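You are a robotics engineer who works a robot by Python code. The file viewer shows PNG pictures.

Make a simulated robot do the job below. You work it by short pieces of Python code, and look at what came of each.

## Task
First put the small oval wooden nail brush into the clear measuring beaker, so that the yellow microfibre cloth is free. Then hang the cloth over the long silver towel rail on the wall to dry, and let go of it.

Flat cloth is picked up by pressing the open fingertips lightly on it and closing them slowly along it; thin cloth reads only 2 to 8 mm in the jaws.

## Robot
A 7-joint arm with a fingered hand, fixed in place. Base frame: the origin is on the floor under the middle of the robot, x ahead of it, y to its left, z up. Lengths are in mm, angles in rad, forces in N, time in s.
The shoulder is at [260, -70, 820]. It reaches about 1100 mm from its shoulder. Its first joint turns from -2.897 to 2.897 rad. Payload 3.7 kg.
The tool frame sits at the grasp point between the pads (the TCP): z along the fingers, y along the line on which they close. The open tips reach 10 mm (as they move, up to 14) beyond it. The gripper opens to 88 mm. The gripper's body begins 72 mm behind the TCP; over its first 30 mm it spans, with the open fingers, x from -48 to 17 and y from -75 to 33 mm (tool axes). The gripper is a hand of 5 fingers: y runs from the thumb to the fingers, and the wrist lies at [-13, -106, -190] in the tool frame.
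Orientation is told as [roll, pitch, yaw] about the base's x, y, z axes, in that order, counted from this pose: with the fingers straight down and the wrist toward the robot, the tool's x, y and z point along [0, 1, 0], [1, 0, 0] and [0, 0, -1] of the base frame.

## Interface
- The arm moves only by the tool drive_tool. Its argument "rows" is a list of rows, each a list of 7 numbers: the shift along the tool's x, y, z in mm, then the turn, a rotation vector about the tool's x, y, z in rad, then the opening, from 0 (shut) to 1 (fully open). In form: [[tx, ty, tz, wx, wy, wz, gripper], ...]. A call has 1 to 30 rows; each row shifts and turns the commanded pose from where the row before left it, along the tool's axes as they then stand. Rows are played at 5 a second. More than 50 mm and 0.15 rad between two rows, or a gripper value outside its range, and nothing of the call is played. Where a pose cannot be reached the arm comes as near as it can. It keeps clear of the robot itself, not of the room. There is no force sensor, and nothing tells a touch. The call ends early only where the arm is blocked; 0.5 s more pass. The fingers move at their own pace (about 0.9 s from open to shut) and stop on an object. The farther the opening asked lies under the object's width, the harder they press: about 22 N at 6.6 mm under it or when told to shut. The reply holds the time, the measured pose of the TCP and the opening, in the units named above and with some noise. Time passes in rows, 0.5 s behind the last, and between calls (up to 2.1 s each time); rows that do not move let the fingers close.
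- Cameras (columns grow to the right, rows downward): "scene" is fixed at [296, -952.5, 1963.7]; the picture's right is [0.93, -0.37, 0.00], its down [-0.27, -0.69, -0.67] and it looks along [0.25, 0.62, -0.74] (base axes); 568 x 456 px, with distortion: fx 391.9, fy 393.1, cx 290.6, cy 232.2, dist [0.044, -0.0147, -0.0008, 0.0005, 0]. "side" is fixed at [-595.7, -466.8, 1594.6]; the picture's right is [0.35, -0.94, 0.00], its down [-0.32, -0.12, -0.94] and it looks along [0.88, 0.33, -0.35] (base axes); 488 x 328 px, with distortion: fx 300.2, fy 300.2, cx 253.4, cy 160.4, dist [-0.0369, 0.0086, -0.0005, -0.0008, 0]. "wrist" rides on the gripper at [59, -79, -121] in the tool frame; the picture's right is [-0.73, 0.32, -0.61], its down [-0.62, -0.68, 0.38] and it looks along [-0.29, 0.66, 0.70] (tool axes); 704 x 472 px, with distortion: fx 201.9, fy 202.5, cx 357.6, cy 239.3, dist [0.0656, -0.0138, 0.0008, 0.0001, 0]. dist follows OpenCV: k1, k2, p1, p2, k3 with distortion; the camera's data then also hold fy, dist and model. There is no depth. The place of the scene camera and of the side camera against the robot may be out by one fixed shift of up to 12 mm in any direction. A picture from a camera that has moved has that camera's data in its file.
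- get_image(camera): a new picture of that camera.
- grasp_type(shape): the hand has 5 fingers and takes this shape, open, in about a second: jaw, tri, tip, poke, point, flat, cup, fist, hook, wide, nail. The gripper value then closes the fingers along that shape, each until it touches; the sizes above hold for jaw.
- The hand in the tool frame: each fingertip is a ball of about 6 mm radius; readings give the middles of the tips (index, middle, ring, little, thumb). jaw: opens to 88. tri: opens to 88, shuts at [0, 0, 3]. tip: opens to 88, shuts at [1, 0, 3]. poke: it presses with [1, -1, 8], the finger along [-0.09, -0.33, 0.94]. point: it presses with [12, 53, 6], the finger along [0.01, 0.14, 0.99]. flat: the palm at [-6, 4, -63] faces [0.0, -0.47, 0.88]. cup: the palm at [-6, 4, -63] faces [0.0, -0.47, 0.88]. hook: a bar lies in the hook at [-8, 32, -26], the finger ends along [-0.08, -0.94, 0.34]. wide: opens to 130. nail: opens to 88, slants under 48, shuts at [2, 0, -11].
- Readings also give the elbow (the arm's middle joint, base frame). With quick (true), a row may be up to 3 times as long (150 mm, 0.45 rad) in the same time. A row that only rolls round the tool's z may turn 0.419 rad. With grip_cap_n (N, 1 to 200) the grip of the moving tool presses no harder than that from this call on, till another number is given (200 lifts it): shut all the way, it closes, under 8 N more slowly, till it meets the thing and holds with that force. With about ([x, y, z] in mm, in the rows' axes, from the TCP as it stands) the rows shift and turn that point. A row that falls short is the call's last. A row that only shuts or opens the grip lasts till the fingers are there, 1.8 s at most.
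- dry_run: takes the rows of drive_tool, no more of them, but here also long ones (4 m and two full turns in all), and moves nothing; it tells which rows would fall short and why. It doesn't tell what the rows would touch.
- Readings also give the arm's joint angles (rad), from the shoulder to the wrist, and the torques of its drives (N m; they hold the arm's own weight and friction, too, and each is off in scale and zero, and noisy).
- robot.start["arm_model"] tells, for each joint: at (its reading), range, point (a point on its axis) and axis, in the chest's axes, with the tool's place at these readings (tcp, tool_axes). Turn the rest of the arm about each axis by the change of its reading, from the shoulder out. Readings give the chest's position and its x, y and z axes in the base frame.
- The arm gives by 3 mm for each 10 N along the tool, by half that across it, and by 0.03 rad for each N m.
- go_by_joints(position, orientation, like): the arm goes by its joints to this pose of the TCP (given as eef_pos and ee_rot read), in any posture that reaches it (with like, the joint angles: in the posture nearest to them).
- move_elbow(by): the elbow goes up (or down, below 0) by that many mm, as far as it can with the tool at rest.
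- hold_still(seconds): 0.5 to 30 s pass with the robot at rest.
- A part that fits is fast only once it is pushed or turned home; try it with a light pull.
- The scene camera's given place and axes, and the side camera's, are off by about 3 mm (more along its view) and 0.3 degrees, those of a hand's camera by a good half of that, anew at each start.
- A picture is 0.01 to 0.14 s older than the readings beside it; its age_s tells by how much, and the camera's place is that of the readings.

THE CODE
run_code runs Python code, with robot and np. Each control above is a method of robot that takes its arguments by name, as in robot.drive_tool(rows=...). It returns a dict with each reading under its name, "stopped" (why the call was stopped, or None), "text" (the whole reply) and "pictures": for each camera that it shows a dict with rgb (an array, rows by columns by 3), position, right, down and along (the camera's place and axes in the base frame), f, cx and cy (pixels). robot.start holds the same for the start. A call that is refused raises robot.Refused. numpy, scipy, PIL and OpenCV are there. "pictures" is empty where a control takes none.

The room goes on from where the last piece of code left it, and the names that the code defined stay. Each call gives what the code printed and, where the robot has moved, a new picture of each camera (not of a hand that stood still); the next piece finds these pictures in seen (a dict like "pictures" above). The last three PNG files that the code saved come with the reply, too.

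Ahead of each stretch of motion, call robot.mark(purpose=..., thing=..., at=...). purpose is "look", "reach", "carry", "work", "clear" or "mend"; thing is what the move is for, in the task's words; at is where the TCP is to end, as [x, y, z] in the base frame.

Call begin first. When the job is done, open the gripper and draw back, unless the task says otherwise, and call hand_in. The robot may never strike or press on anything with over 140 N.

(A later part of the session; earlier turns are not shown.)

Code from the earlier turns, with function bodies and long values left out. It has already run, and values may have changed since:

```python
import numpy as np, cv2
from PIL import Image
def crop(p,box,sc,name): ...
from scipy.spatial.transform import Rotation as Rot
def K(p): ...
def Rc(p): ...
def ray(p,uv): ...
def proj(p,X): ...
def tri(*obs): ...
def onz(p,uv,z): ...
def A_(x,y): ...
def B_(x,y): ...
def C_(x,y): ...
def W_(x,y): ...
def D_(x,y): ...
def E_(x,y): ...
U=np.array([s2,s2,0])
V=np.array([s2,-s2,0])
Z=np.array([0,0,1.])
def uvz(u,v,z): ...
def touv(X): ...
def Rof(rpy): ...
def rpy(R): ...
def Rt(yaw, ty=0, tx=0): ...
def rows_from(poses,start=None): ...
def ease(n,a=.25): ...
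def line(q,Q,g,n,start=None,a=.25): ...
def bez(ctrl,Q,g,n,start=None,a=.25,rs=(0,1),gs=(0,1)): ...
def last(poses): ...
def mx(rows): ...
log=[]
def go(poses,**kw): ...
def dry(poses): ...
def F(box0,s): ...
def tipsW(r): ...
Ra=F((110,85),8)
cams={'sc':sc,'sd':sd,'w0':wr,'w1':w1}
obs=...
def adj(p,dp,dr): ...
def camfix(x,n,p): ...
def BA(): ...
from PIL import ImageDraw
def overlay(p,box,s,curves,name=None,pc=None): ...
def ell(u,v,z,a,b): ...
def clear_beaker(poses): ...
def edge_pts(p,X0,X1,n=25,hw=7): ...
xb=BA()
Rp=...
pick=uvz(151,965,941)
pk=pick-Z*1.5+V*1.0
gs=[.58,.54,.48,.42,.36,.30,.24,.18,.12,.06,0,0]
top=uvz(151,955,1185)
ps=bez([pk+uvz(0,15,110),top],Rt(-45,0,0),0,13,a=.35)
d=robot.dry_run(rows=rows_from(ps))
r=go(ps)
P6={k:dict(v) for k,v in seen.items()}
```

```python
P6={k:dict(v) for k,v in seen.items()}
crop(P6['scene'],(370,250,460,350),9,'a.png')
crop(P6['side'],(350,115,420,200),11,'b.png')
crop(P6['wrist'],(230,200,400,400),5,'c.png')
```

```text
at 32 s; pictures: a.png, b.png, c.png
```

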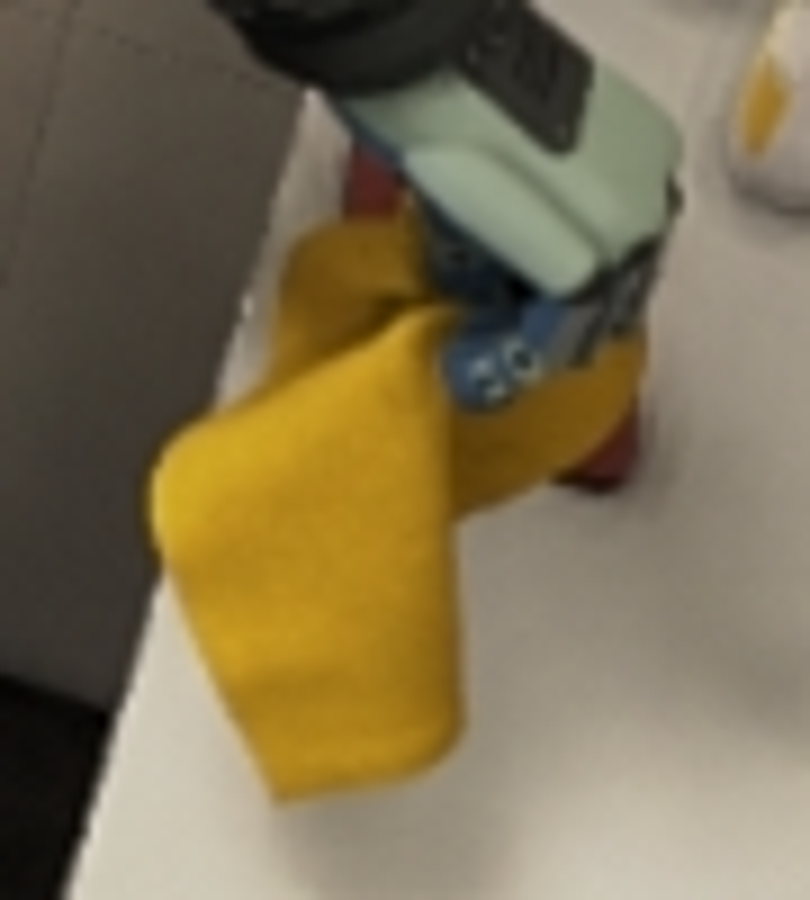

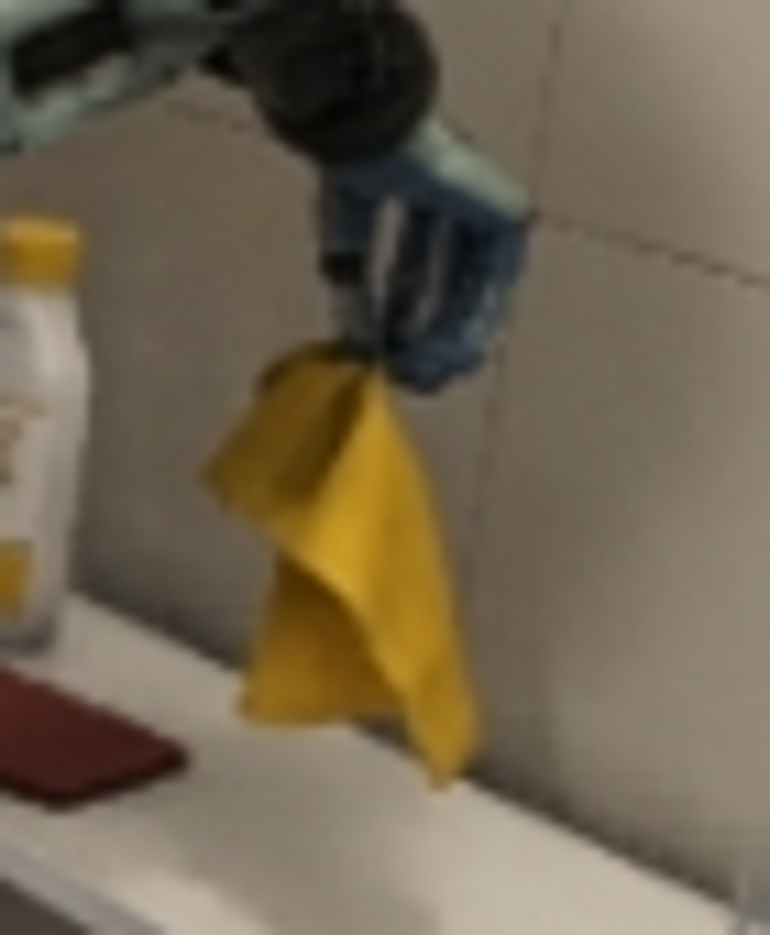

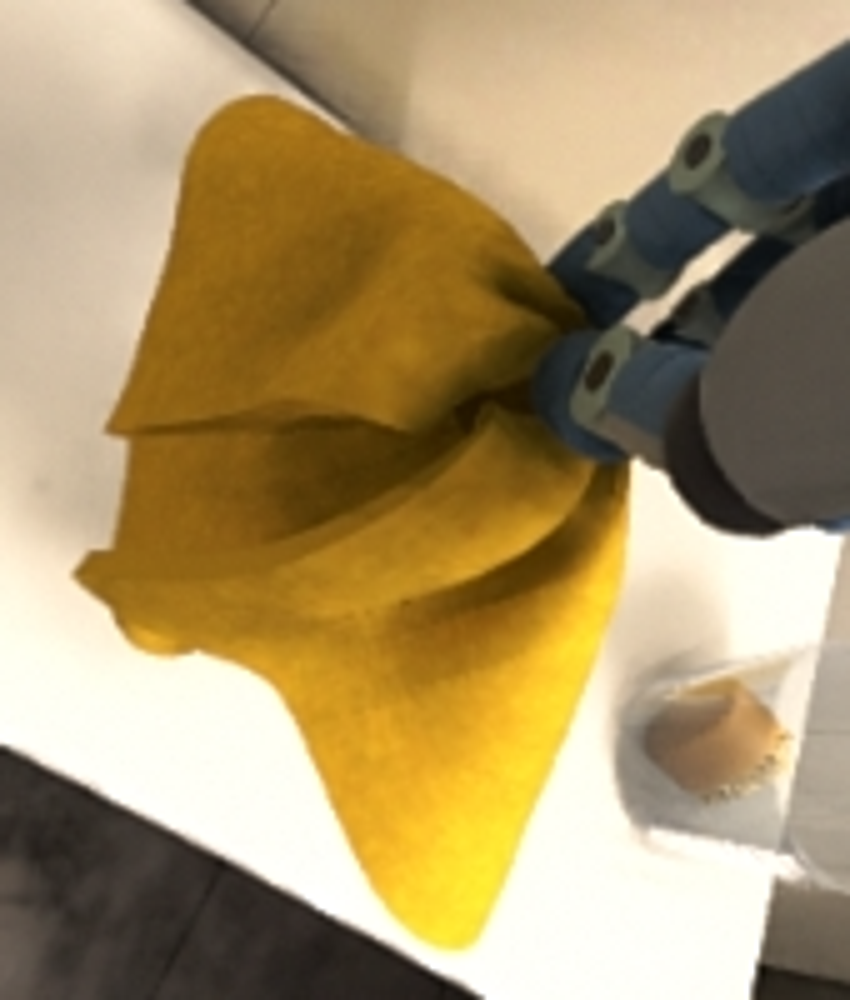

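```python
def ymask(p):
    h=cv2.cvtColor(p['rgb'],cv2.COLOR_RGB2HSV); return (h[...,0]>=16)&(h[...,0]<=30)&(h[...,1]>165)&(h[...,2]>45)
def hull(PP,c,half=(130,130),dz=(-230,20),st=4,use=('scene','side','wrist')):
    g=np.mgrid[-half[0]:half[0]+1:st,-half[1]:half[1]+1:st,dz[0]:dz[1]:st].reshape(3,-1).T+np.array(c)
    X=g[:,:1]*U+g[:,1:2]*V+g[:,2:]*Z; ok=np.ones(len(X),bool)
    for n,k in (('scene','sc'),('side','sd'),('wrist','w')):
        if n not in use: continue
        p=camfix(xb,k,PP[n]); m=cv2.dilate(ymask(PP[n]).astype(np.uint8),np.ones((2,2)))>0
        i=np.where(ok)[0]; uv=np.round(proj(p,X[i])).astype(int)
        ins=(uv[:,0]>=0)&(uv[:,0]<m.shape[1])&(uv[:,1]>=0)&(uv[:,1]<m.shape[0])
        o=np.zeros(len(i),bool); o[ins]=m[uv[ins,1],uv[ins,0]]; ok[i]=o
    return g[ok]
t=touv(log[-1]['eef_pos']); H=hull(P6,t)-t
def slices(H,name,zs=range(0,-200,-25)):
    im=Image.new('RGB',(4*300,2*300),'white'); d=ImageDraw.Draw(im)
    for k,z in enumerate(zs):
        ox,oy=150+300*(k%4),150+300*(k//4); h=H[(H[:,2]<=z)&(H[:,2]>z-25)]
        for a in h: d.rectangle([ox+a[0]-2,oy-a[1]-2,ox+a[0]+2,oy-a[1]+2],fill='orange')
        d.line([ox-100,oy,ox+100,oy],fill='gray'); d.line([ox,oy-100,ox,oy+100],fill='gray'); d.text((ox-140,oy-140),f'dz {z} (right +u, up +v)',fill='black')
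        if len(h): print(z,h[:,0].min().round(),h[:,0].max().round(),h[:,1].min().round(),h[:,1].max().round())
    im.save(name)
slices(H,'a.png'); print(H[:,2].min())
Fa=F((370,250),9);Fb=F((350,115),11);Fc=F((230,200),5)
s6,d6,w6=camfix(xb,'sc',P6['scene']),camfix(xb,'sd',P6['side']),camfix(xb,'w',P6['wrist'])
for n,o in [('nb',[(s6,Fa(280,800)),(d6,Fb(440,790))]),('lobe',[(s6,Fa(152,510)),(w6,Fc(450,948))]),('fc1',[(d6,Fb(203,478)),(w6,Fc(108,432))]),('fc2',[(d6,Fb(203,478)),(w6,Fc(75,575))]),('fb',[(d6,Fb(240,715)),(w6,Fc(250,97))]),('fb2',[(d6,Fb(240,715)),(w6,Fc(108,432))]),('lobe2',[(s6,Fa(645,370)),(w6,Fc(250,97))])]:
    X,e=tri(*o); print(n,touv(X)-t,e)
print('mast head',tri((s6,(95,110)),(d6,(138,133))))
```

```text
0 -22.0 38.0 -46.0 -2.0
-25 -38.0 50.0 -58.0 46.0
-50 -54.0 58.0 -62.0 54.0
-75 -70.0 74.0 -62.0 58.0
-100 -82.0 74.0 -54.0 62.0
-125 -86.0 74.0 -46.0 62.0
-150 -70.0 66.0 -30.0 54.0
-175 -34.0 50.0 10.0 42.0
-190.0
nb [ -67.4   -4.8 -161. ] [0.4, 0.4]
lobe [-47.7 -61.9 -73.7] [0.2, 0.2]
fc1 [ 53.4 -27.4 -62.9] [2.5, 2.5]
fc2 [ 41.9 -45.  -57. ] [1.3, 1.3]
fb [  96.4  101.  -200.4] [33.1, 33.1]
fb2 [  47.9    7.6 -175.9] [2.1, 2.1]
lobe2 [ 71.6  60.  -94.3] [3.5, 3.5]
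mast head (array([ 150.9,  212.9, 1341.5]), [3.2, 3.2])
at 32 s; pictures: a.png
```

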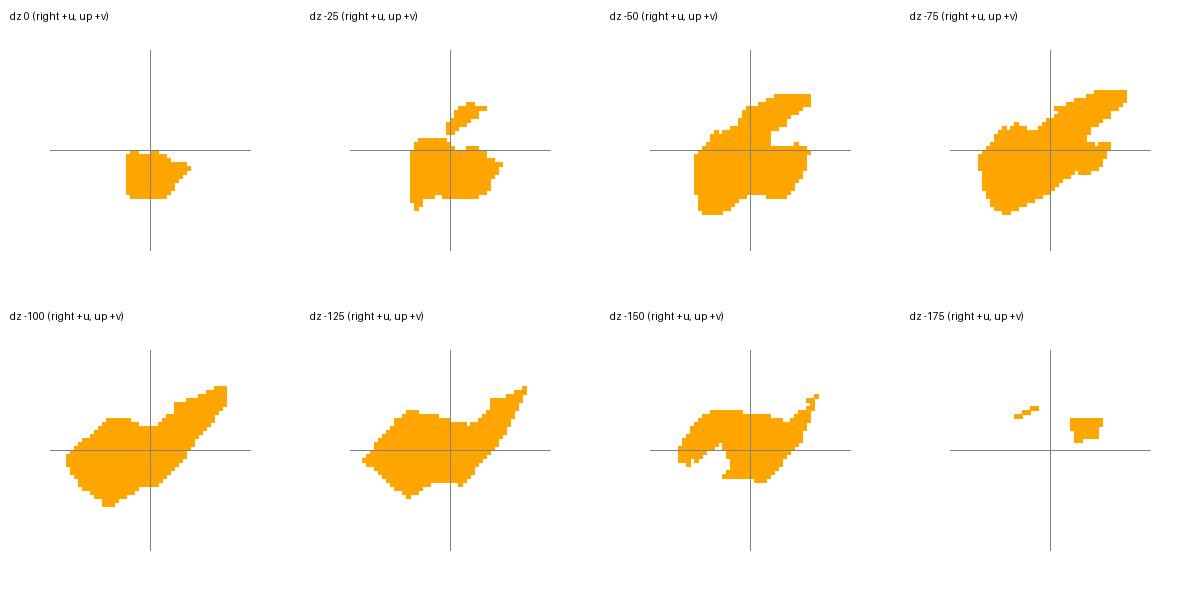

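```python
print(touv(Rt(45,0,-20)[:,2]*100),touv(Rt(45,0,20)[:,2]*100))
sg=-1 if touv(Rt(45,0,-20)[:,2])[0]>0 else 1
Rh=Rt(60,0,sg*20)
ph=uvz(615,70,1298)
ps=bez([uvz(330,760,1270),uvz(560,380,1305),ph],Rh,0,30,a=.22,rs=(0,.95))
print(mx(rows_from(ps)))
st=last(ps)
rest=line(uvz(652,70,1285),Rh,0,1,start=st); rest+=line(uvz(652,70,1160),Rh,0,3,start=last(rest)); rest+=line(uvz(586,70,1075),Rt(50,0,sg*40),0,4,start=last(rest)); rest+=line(uvz(500,70,1130),Rt(50,0,sg*40),.5,3,start=last(rest))
coarse=ps[2::3]
d=robot.dry_run(rows=rows_from(coarse+rest)); print(d['text'])
if 'every row is in reach' in d['text']:
    robot.mark(purpose="carry",thing="yellow microfibre cloth",at=list(map(float,uvz(586,70,1075).round())))
    r=go(ps)
```

```text
[ 34.2   0.  -94. ] [-34.2  -0.  -94. ]
(30, np.float64(40.4), np.float64(0.077))
every row is in reach
fingertips at the last pose, as now bent (base frame): [[403.0, 319.0, 1135.0], [412.0, 302.0, 1133.0], [421.0, 290.0, 1131.0], [427.0, 278.0, 1141.0], [399.0, 307.0, 1131.0]]
rows (30, np.float64(40.4), np.float64(0.077))
clock: 42.7
eef_pos: [482.7, 385.2, 1297.1]
ee_rot: [0.004, -0.35, 1.05]
width: 0.0
shape: jaw
fingertips: [[4.9, 14.6, 5.5], [-8.8, 1.2, 1.0], [-23.2, 0.1, 1.1], [-35.8, 1.5, -10.2], [6.0, 1.9, 0.1]]
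joint angles: [-0.815, -0.192, 0.225, 1.478, 0.045, 0.853, 0.0]
joint torques: [-0.02, -7.39, -0.58, -8.57, 0.14, -0.52, -0.04]
elbow: [220.3, -99.8, 1286.6]
joints allow a turn about the tool's z of: [1.745, -1.92]
chest position: [259.4, -0.4, 819.3]
chest axes: [[1.0, 0.0, -0.0007], [0.0, 1.0, 0.0], [0.0007, 0.0, 1.0]]
uvz [ 613.7   68.9 1297.1] err [-1.7 -0.2 -0.9] rot err [-0.001  0.005 -0.003]
at 43 s; pictures: scene, wrist, side
```

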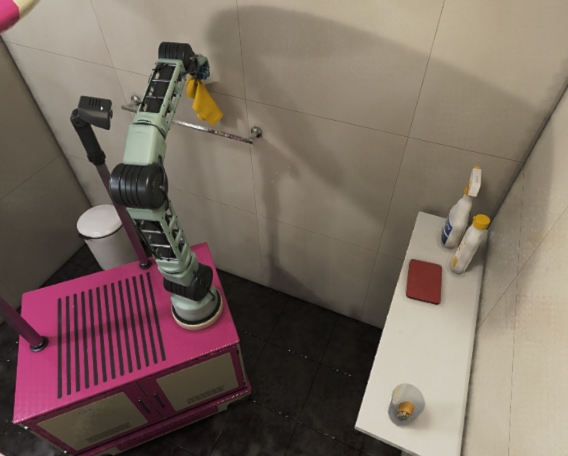

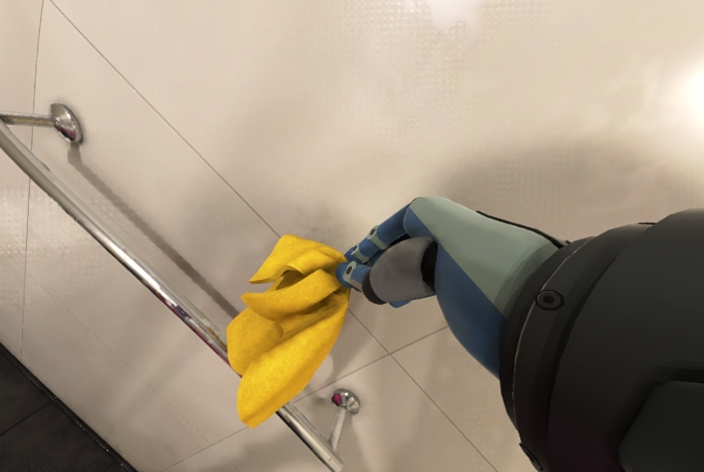

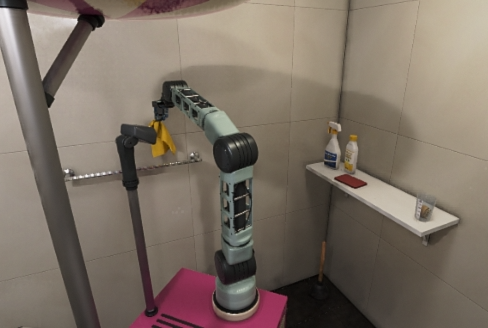

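```python
P7={k:dict(v) for k,v in seen.items()}; w7=P7['wrist']; cams['w7']=w7
a=overlay(P7['scene'],(165,45,245,145),8,[]); b=overlay(P7['side'],(135,90,205,170),10,[])
im=Image.new('RGB',(1340,800)); im.paste(a,(0,0)); im.paste(b,(640,0)); im.save('a.png')
c7=camfix(xb,'w',w7)
railL=np.array([uvz(628.6,v,1082) for v in np.linspace(-350,255,40)])
overlay(c7,(210,220,410,472),5,[(railL,'blue'),(uvz(695,235,1082)[None],'red')],'b.png')
overlay(c7,(0,80,230,350),5,[(railL,'blue'),(uvz(695,-333,1082)[None],'red')],'c.png')
```

```text
at 43 s; pictures: a.png, b.png, c.png
```

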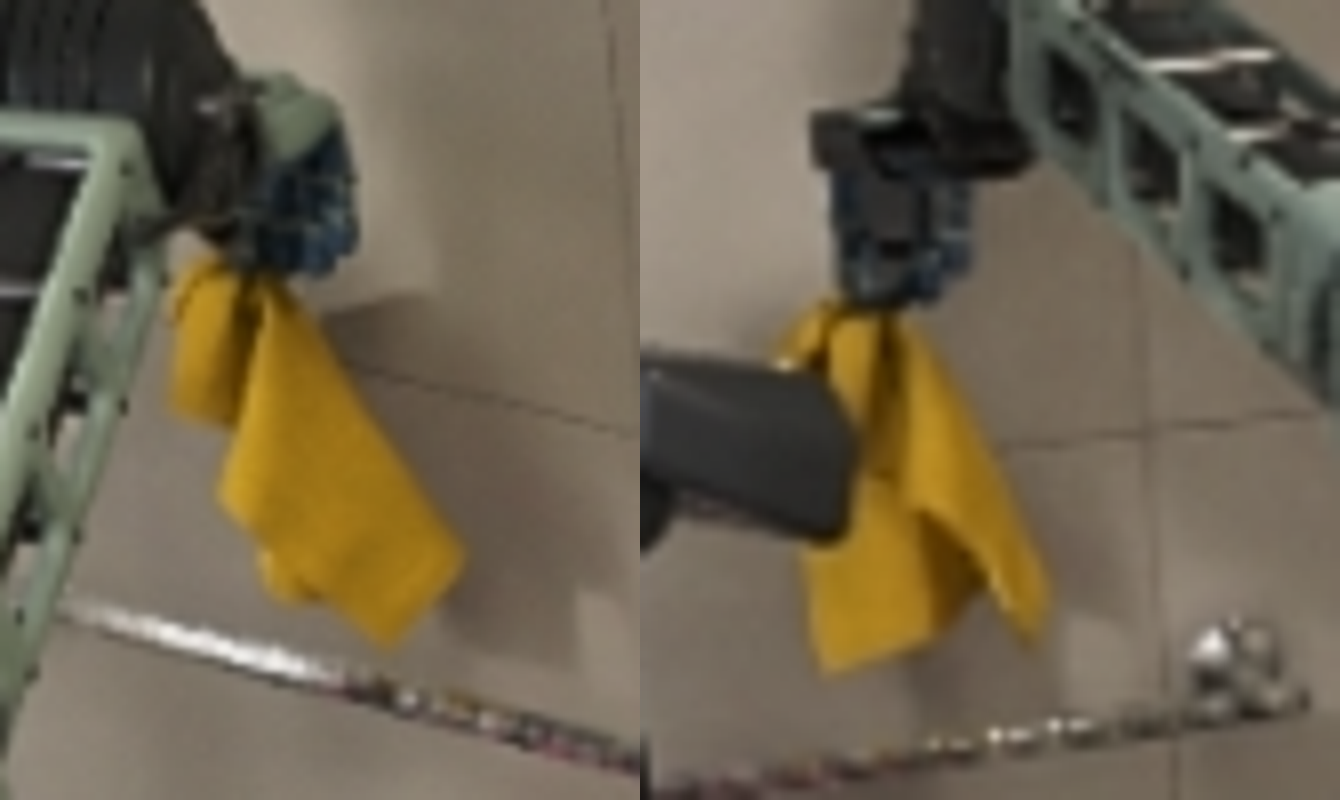

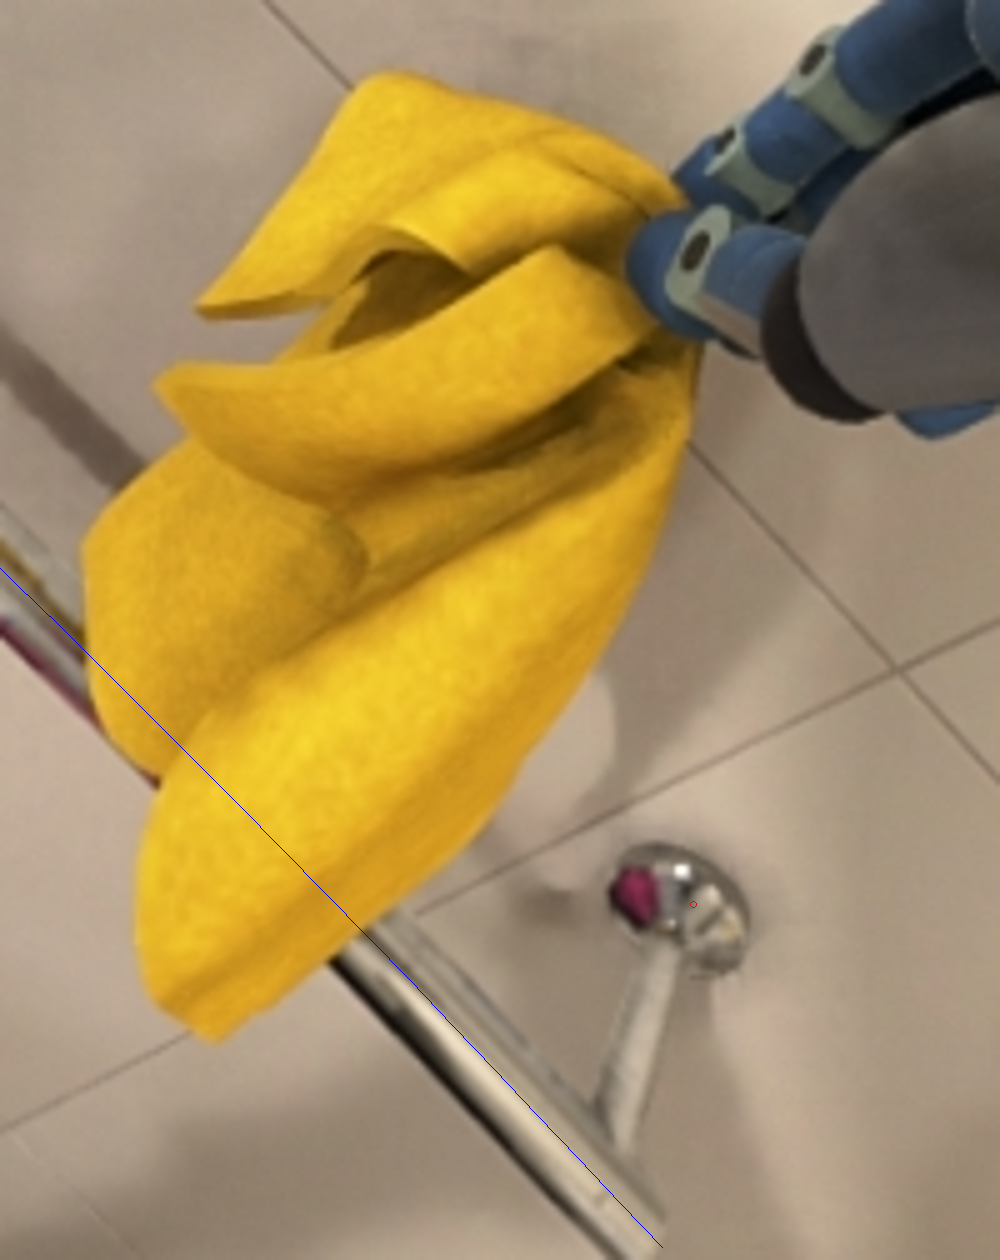

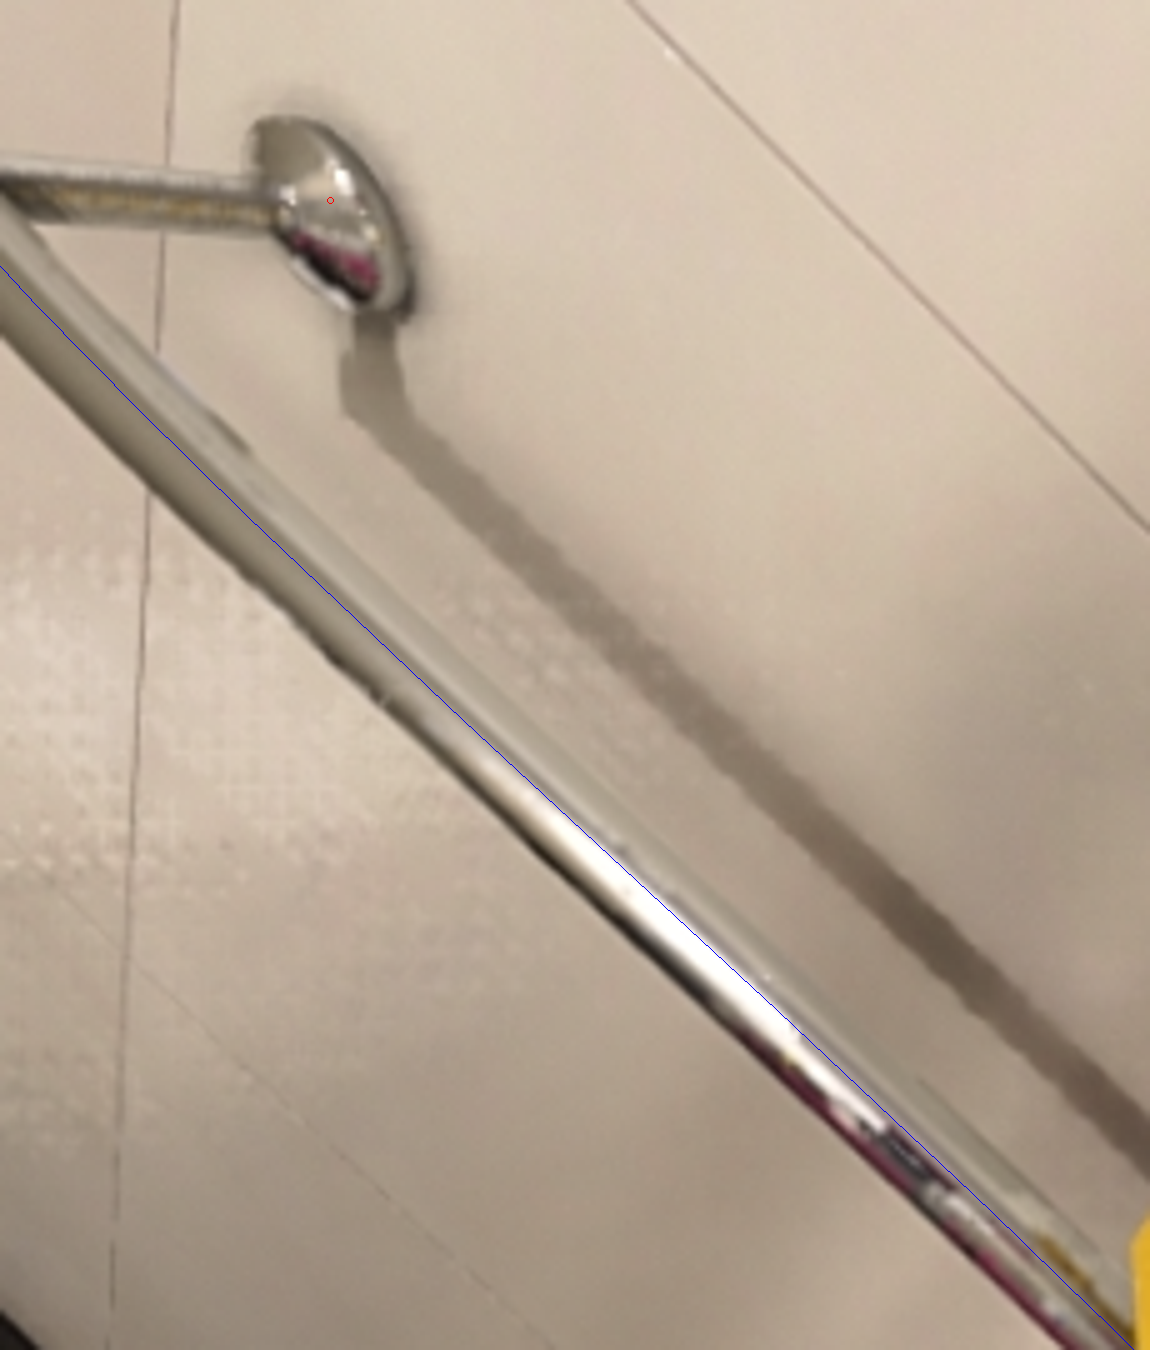

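```python
Ga=F((165,45),8); Gb0=F((135,90),10); Gb=lambda x,y:Gb0(x-640,y); Gw=F((210,220),5); Gc=F((0,80),5)
obs['fR']['w7']=Gw(680,910); obs['fL']['w7']=Gc(330,217)
obs['tile']={'sc':Ra(1085,118),'sd':Gb(1142,430),'w7':Gw(897,668)}
xb=BA()
s7,d7,c7=camfix(xb,'sc',P7['scene']),camfix(xb,'sd',P7['side']),camfix(xb,'w',w7)
t=touv(log[-1]['eef_pos'])
for n,o in [('nb',[(s7,Ga(390,652)),(d7,Gb(1030,650))]),('nb3',[(s7,Ga(390,652)),(d7,Gb(1030,650)),(c7,Gw(215,1042))]),('fb',[(s7,Ga(270,598)),(d7,Gb(825,676))]),('lobe1',[(s7,Ga(220,495)),(d7,Gb(915,510))]),('back lobe',[(s7,Ga(467,555)),(d7,Gb(1050,595))]),('fc1',[(s7,Ga(172,410)),(c7,Gw(155,385))]),('fc2',[(s7,Ga(172,410)),(c7,Gw(197,307))])]:
    X,e=tri(*o); print(n,touv(X),touv(X)-t,e)
H=hull(P7,t,use=('scene','wrist'))-t
H=hull(P7,t)-t; slices(H,'a.png')
```

```text
cost 30.20160680692136 n 125
[-1.205e+00  2.581e+00 -6.789e+00 -1.170e-01  1.031e+00  6.310e-01
  2.000e-03 -1.000e-03 -1.000e-03 -1.840e-01 -3.860e-01 -2.328e+00
 -0.000e+00 -1.000e-03  1.000e-03 -7.470e-01  1.500e-01 -1.438e+00
 -2.000e-03  0.000e+00  2.000e-03]
ff [ 832.3 -471.9  934.8] [254.8 922.2 934.8] [0.6 0.5 1. ]
nf [ 683.8 -612.5  933.5] [ 50.4 916.6 933.5] [0.6 0.3 1. ]
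fb [ 973.4 -622.3  936.3] [ 248.2 1128.4  936.3] [1.4 0.7 1.3]
nb [ 825.2 -762.3  934.7] [  44.5 1122.5  934.7] [1.3 0.9 1.7]
sff [1114.9 -168.6  928.9] [669.1 907.6 928.9] [2.7 2.5 1.9]
snf [ 549.5 -734.5  925.9] [-130.8  907.9  925.9] [0.7 0.6 2. ]
cap [1085.9 -426.1 1146.6] [ 466.5 1069.1 1146.6] [1.9 1.2 1.1]
rR [ 626.7  265.6 1077.2] [ 630.9  255.4 1077.2] [2.  1.5 2.5]
fR [ 658.3  325.8 1077.9] [ 695.9  235.1 1077.9] [1.7 1.1 2.1]
fL [ 257.   724.5 1079.4] [ 694.1 -330.6 1079.4] [1.1 3.1 2.4]
tile [ 633.9  354.1 1201.9] [ 698.6  197.8 1201.9] [2.1 1.2 1.8]
nb [ 589.9  115.7 1133.5] [ -23.8   46.8 -163.6] [0.2, 0.2]
nb3 [ 581.7  115.5 1135.5] [ -32.    46.6 -161.6] [5.3, 1.1, 5.2]
fb [ 622.7   27.8 1121.9] [   9.   -41.1 -175.2] [0.9, 0.9]
lobe1 [ 554.7   66.  1217.9] [-59.   -2.9 -79.2] [2.2, 2.2]
back lobe [ 641.8  131.9 1149.6] [  28.1   63.  -147.5] [8.0, 8.0]
fc1 [ 586.1   23.  1234. ] [-27.6 -45.9 -63.1] [0.8, 0.8]
fc2 [ 601.7   14.1 1226.6] [-12.  -54.8 -70.5] [2.6, 2.6]
0 -82.0 30.0 -42.0 18.0
-25 -82.0 54.0 -38.0 30.0
-50 -74.0 54.0 -22.0 42.0
-75 -66.0 66.0 -30.0 50.0
-100 -58.0 90.0 -42.0 58.0
-125 -50.0 110.0 -42.0 62.0
-150 -30.0 126.0 -42.0 62.0
-175 22.0 130.0 -38.0 30.0
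at 43 s; pictures: a.png
```

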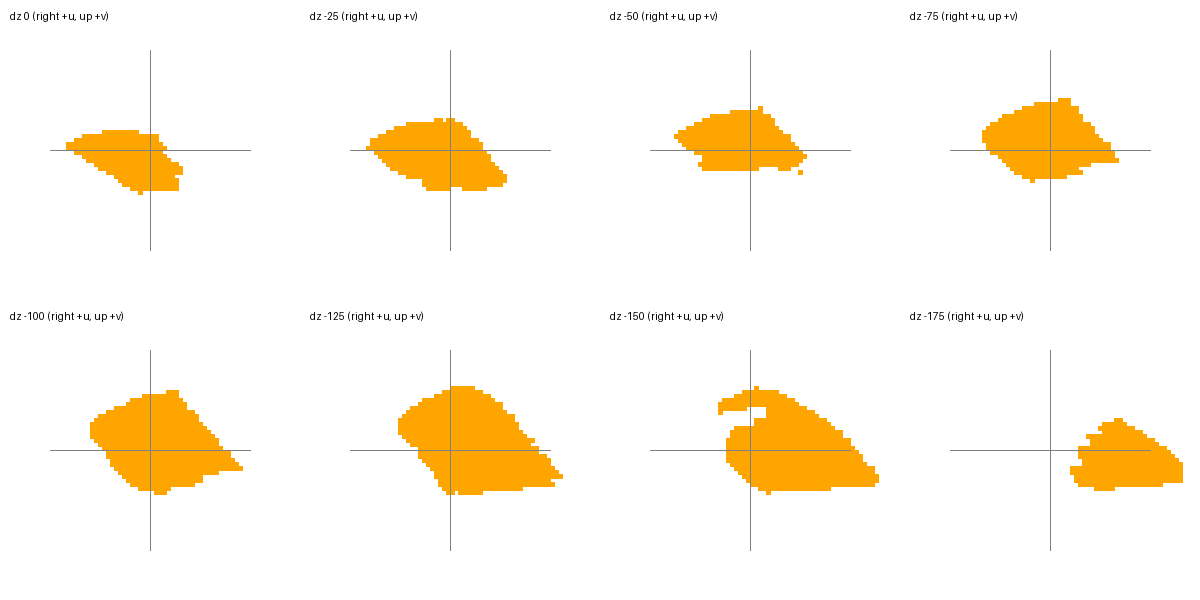

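```python
def Rlean(yaw,lean):
    ax=V if (Rot.from_rotvec(V*.3).apply(-Z)@U)>0 else -V
    return Rot.from_rotvec(ax*np.radians(lean)).as_matrix()@Rt(yaw)
hand=np.array([[5,15,5.5,7],[-9,2,1,7],[-36,2,-10,7],[-40,25,-35,8],[-24,30,-30,8],[-9,30,-28,8],[7,35,-28,8],[-48,33,-72,0],[17,33,-72,0],[-48,33,-102,0],[0,-3,1,10],[0,-25,-35,10],[0,-57,-75,5],[-48,-75,-72,0],[17,-75,-72,0],[59,-79,-121,25],[-13,-64,-134,48],[-13,-106,-190,70]])
def clr(poses,wall=697,rail=(630,1078)):
    w=1e9;rr=1e9
    for q,Q,g in poses:
        X=q+hand[:,:3]@Q.T; u=X@U
        w=min(w,(wall-u-hand[:,3]).min()); rr=min(rr,(np.hypot(u-rail[0],X[:,2]-rail[1])-8-hand[:,3]).min())
    return 'wall',round(w,1),'rail',round(rr,1)
Rh2=Rlean(75,28)
p8=uvz(661,62,1272)
ps=bez([uvz(655,64,1298),p8],Rh2,0,8,a=.4,rs=(0,.8))
print(clr(ps))
d=robot.dry_run(rows=rows_from(ps)); print(d['text'])
if 'every row is in reach' in d['text'] and clr(ps)[1]>6:
    r=go(ps)
```

```text
('wall', np.float64(7.7), 'rail', np.float64(176.1))
every row is in reach
fingertips at the last pose, as now bent (base frame): [[509.0, 439.0, 1272.0], [519.0, 422.0, 1274.0], [531.0, 417.0, 1277.0], [540.0, 411.0, 1290.0], [504.0, 428.0, 1271.0]]
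rows (8, np.float64(10.2), np.float64(0.073))
clock: 45.9
eef_pos: [509.4, 423.3, 1273.4]
ee_rot: [-0.259, -0.421, 1.362]
width: 0.0
shape: jaw
fingertips: [[4.9, 14.6, 5.5], [-8.8, 1.2, 1.0], [-23.2, 0.1, 1.1], [-35.8, 1.5, -10.2], [7.5, 2.9, 0.6]]
joint angles: [-0.89, -0.145, 0.159, 1.539, 0.136, 0.654, -0.393]
joint torques: [0.22, -10.45, -0.3, -8.99, 0.17, -0.6, 0.03]
elbow: [235.9, -86.4, 1285.4]
joints allow a turn about the tool's z of: [2.269, -1.92]
chest position: [259.4, -0.4, 819.3]
chest axes: [[1.0, 0.0, -0.0008], [0.0, 1.0, 0.0], [0.0008, 0.0, 1.0]]
uvz [ 659.5   60.9 1273.4] err [-1.8 -0.3  1.4] rot err [-0.002 -0.     0.003]
at 46 s; pictures: scene, wrist, side
```

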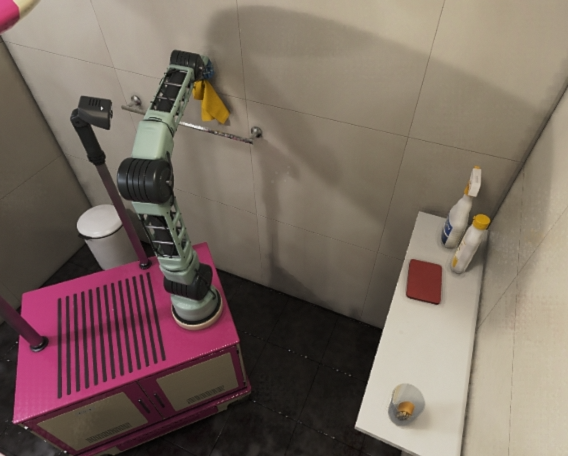

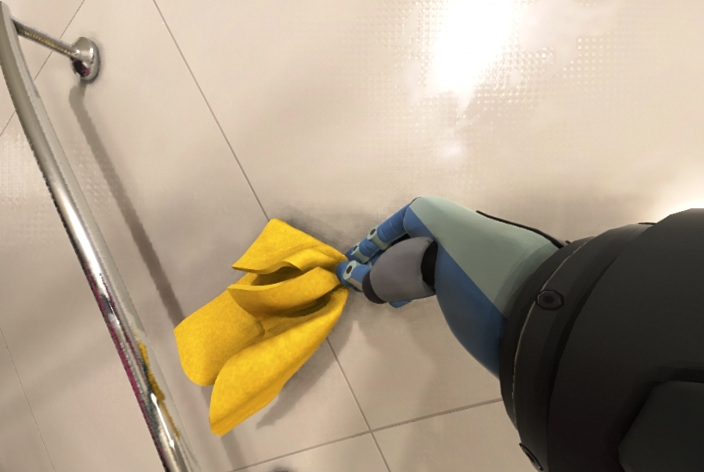

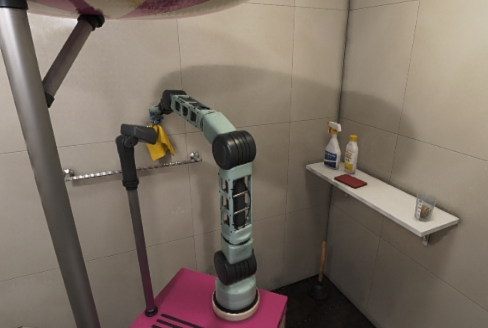

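```python
P8={k:dict(v) for k,v in seen.items()}; w8=P8['wrist']
a=overlay(P8['scene'],(170,45,250,145),8,[]); b=overlay(P8['side'],(135,90,205,170),10,[])
im=Image.new('RGB',(1340,800)); im.paste(a,(0,0)); im.paste(b,(640,0)); im.save('a.png')
c8=camfix(xb,'w',w8)
railL=np.array([uvz(630,v,1078) for v in np.linspace(-350,255,40)])
overlay(c8,(110,200,400,460),4,[(railL,'blue')],'b.png')
```

```text
at 46 s; pictures: a.png, b.png
```

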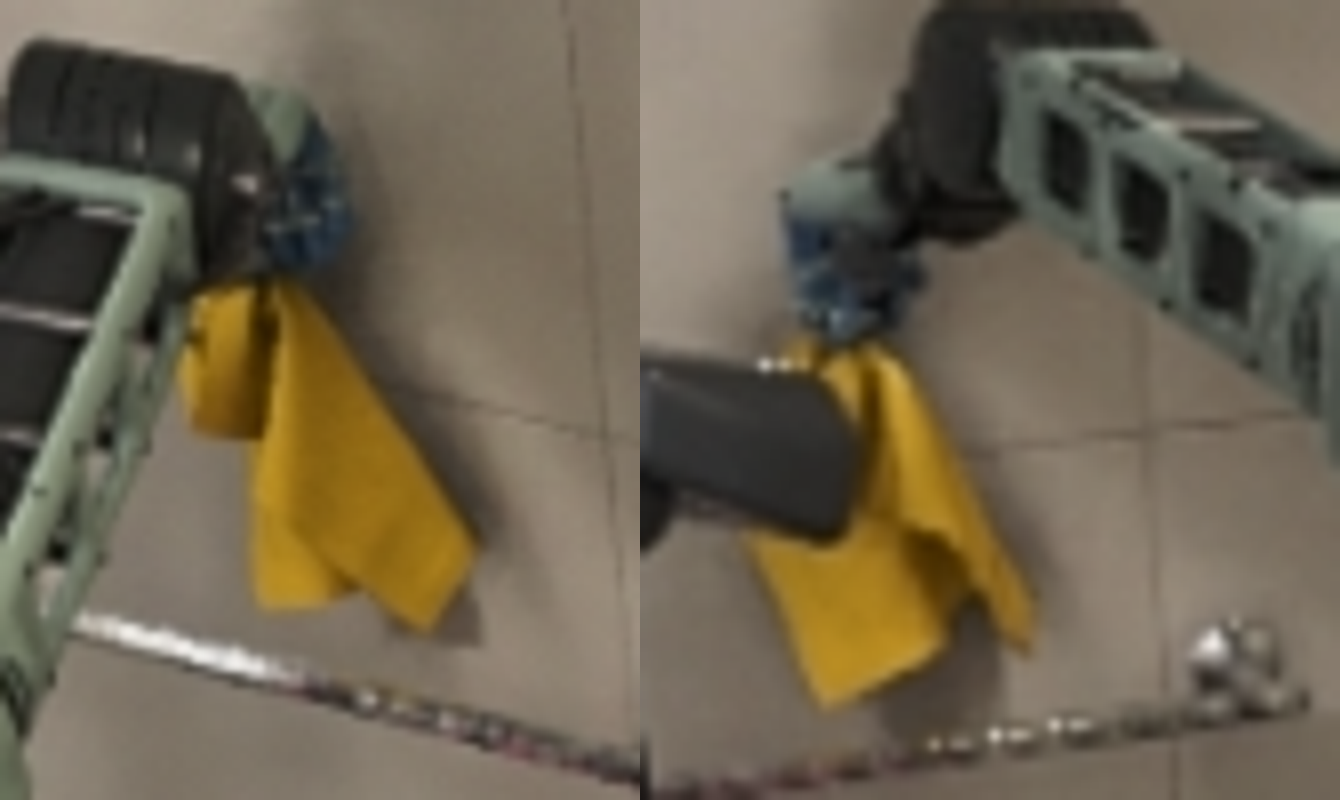

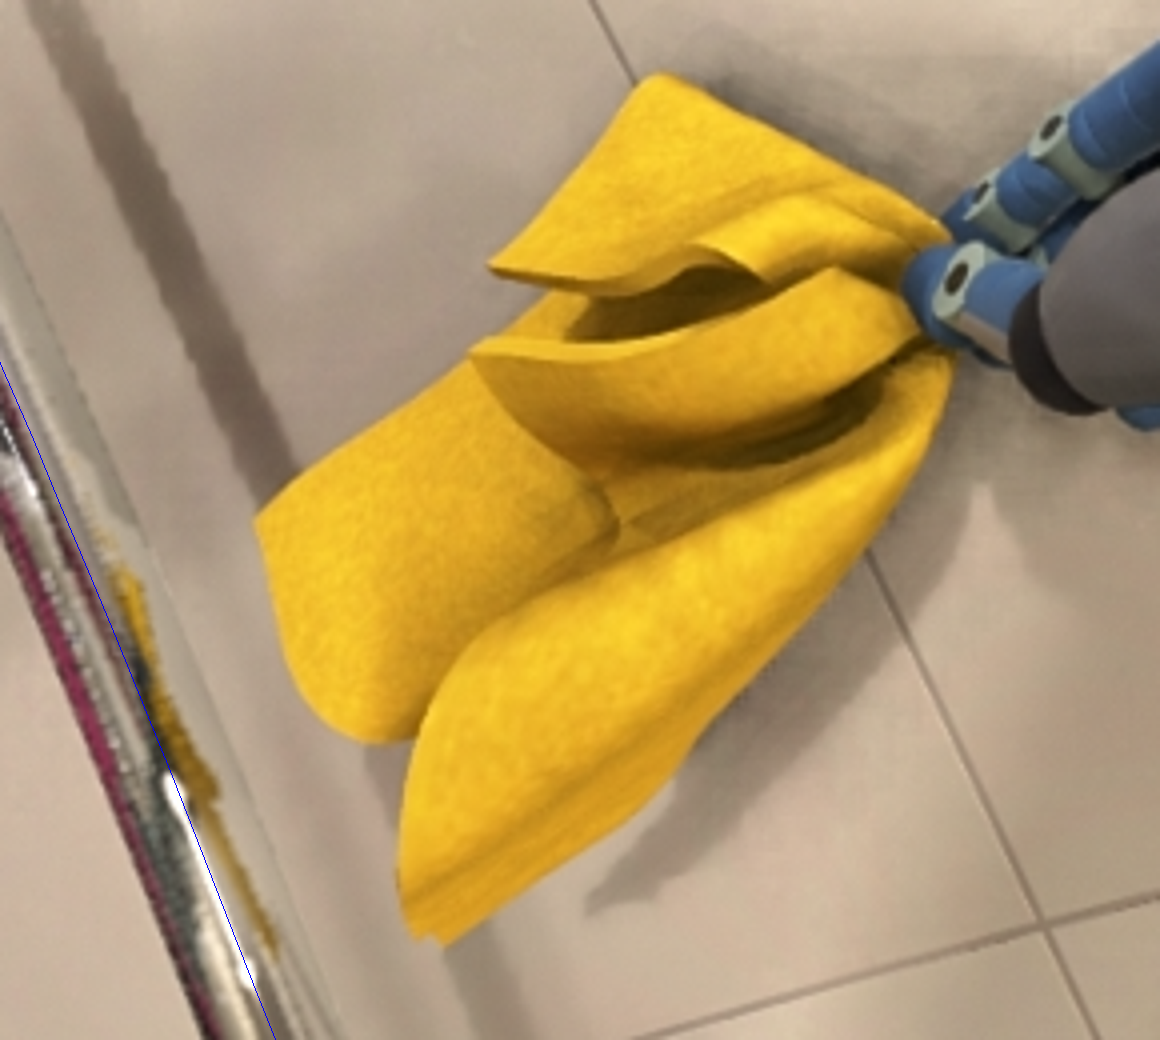

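```python
Ga=F((170,45),8); Gw=F((110,200),4)
s8,d8=camfix(xb,'sc',P8['scene']),camfix(xb,'sd',P8['side'])
t=touv(log[-1]['eef_pos']); cu=[]
for n,o in [('nb',[(s8,Ga(428,634)),(d8,Gb(1028,658)),(c8,Gw(445,945))]),('fb',[(s8,Ga(260,610)),(d8,Gb(825,712)),(c8,Gw(255,520))]),('lobe1',[(s8,Ga(295,520)),(d8,Gb(915,527))]),('fc1',[(s8,Ga(195,430)),(c8,Gw(470,355))]),('fc2',[(s8,Ga(195,430)),(c8,Gw(488,265))])]:
    X,e=tri(*o); print(n,touv(X),touv(X)-t,e); cu.append(touv(X)[0])
if min(cu[:2])>642:
    p9=uvz(659,62,1165)
    ps=line(p9,Rh2,0,10,a=.3); print(clr(ps))
    d=robot.dry_run(rows=rows_from(ps)); print(d['text'])
    if 'every row is in reach' in d['text']: r=go(ps)
```

```text
nb [ 641.7  124.  1113.2] [ -17.8   63.1 -160.2] [1.5, 1.8, 1.5]
fb [ 646.3   27.2 1099. ] [ -13.2  -33.7 -174.4] [1.8, 1.6, 1.1]
lobe1 [ 616.9   76.8 1184.2] [-42.6  15.9 -89.2] [6.5, 6.5]
fc1 [ 620.    27.9 1207.6] [-39.5 -33.  -65.8] [1.5, 1.5]
fc2 [ 645.6    8.2 1190.2] [-13.9 -52.7 -83.2] [1.2, 1.2]
at 46 s; pictures: none, as the robot has not moved
```

```python
p9=uvz(660,62,1170)
ps=line(p9,Rh2,0,10,a=.35); print(clr(ps))
d=robot.dry_run(rows=rows_from(ps)); print(d['text'])
robot.mark(purpose="carry",thing="yellow microfibre cloth",at=list(map(float,uvz(586,62,1075).round())))
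if 'every row is in reach' in d['text']: r=go(ps)
```

```text
('wall', np.float64(7.7), 'rail', np.float64(76.2))
every row is in reach
fingertips at the last pose, as now bent (base frame): [[509.0, 438.0, 1170.0], [518.0, 421.0, 1171.0], [531.0, 416.0, 1174.0], [539.0, 411.0, 1188.0], [503.0, 428.0, 1169.0]]
rows (10, np.float64(13.7), np.float64(0.0))
clock: 48.8
eef_pos: [508.8, 422.0, 1169.4]
ee_rot: [-0.259, -0.421, 1.362]
width: 0.0
shape: jaw
fingertips: [[4.9, 14.6, 5.5], [-8.8, 1.2, 1.0], [-23.2, 0.1, 1.1], [-35.8, 1.5, -10.2], [7.5, 2.9, 0.6]]
joint angles: [-0.911, -0.178, 0.14, 1.822, 0.208, 0.407, -0.471]
joint torques: [0.66, -9.15, -0.04, -9.52, 0.1, -0.57, 0.04]
elbow: [233.0, -98.5, 1286.0]
joints allow a turn about the tool's z of: [1.222, -2.793]
chest position: [259.4, -0.4, 819.3]
chest axes: [[1.0, 0.0, -0.0008], [0.0, 1.0, 0.0], [0.0008, 0.0, 1.0]]
uvz [ 658.2   61.4 1169.4] err [-1.7 -0.8 -0.6] rot err [-0.002 -0.     0.003]
at 49 s; pictures: scene, wrist, side
```

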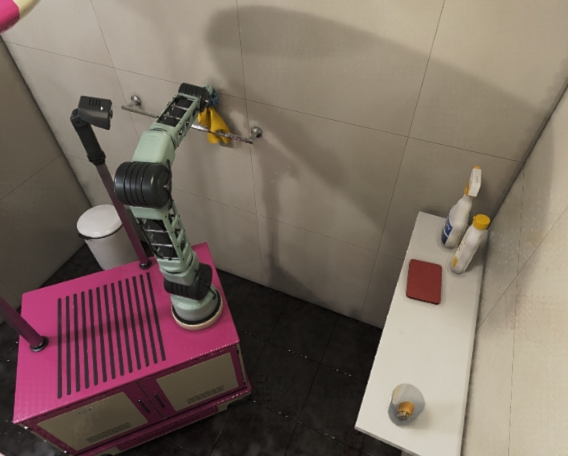

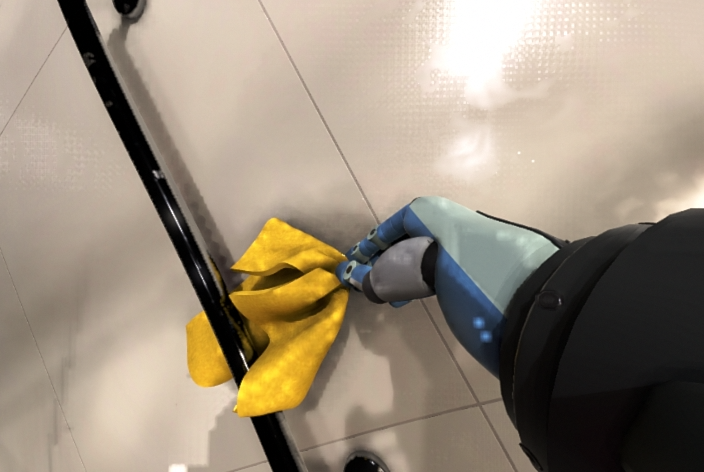

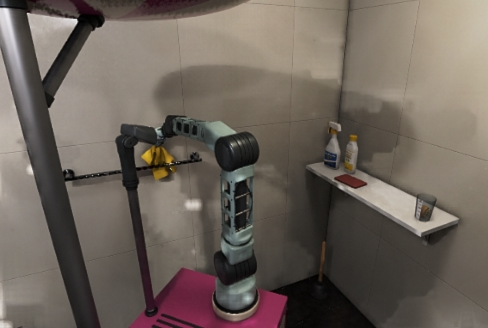

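```python
P9={k:dict(v) for k,v in seen.items()}
N={c:robot.get_image(camera=c)['pictures'][c] for c in ('scene','side','wrist')}
def show(PP,sb=(175,75,255,165),db=(125,115,205,195),wb=(150,195,400,445)):
    a=overlay(PP['scene'],sb,8,[]); b=overlay(PP['side'],db,9,[])
    im=Image.new('RGB',(a.width+b.width,max(a.height,b.height))); im.paste(a,(0,0)); im.paste(b,(a.width,0)); im.save('a.png')
    overlay(PP['wrist'],wb,4,[],'b.png')
show(N)
```

```text
at 49 s; pictures: a.png, b.png
```

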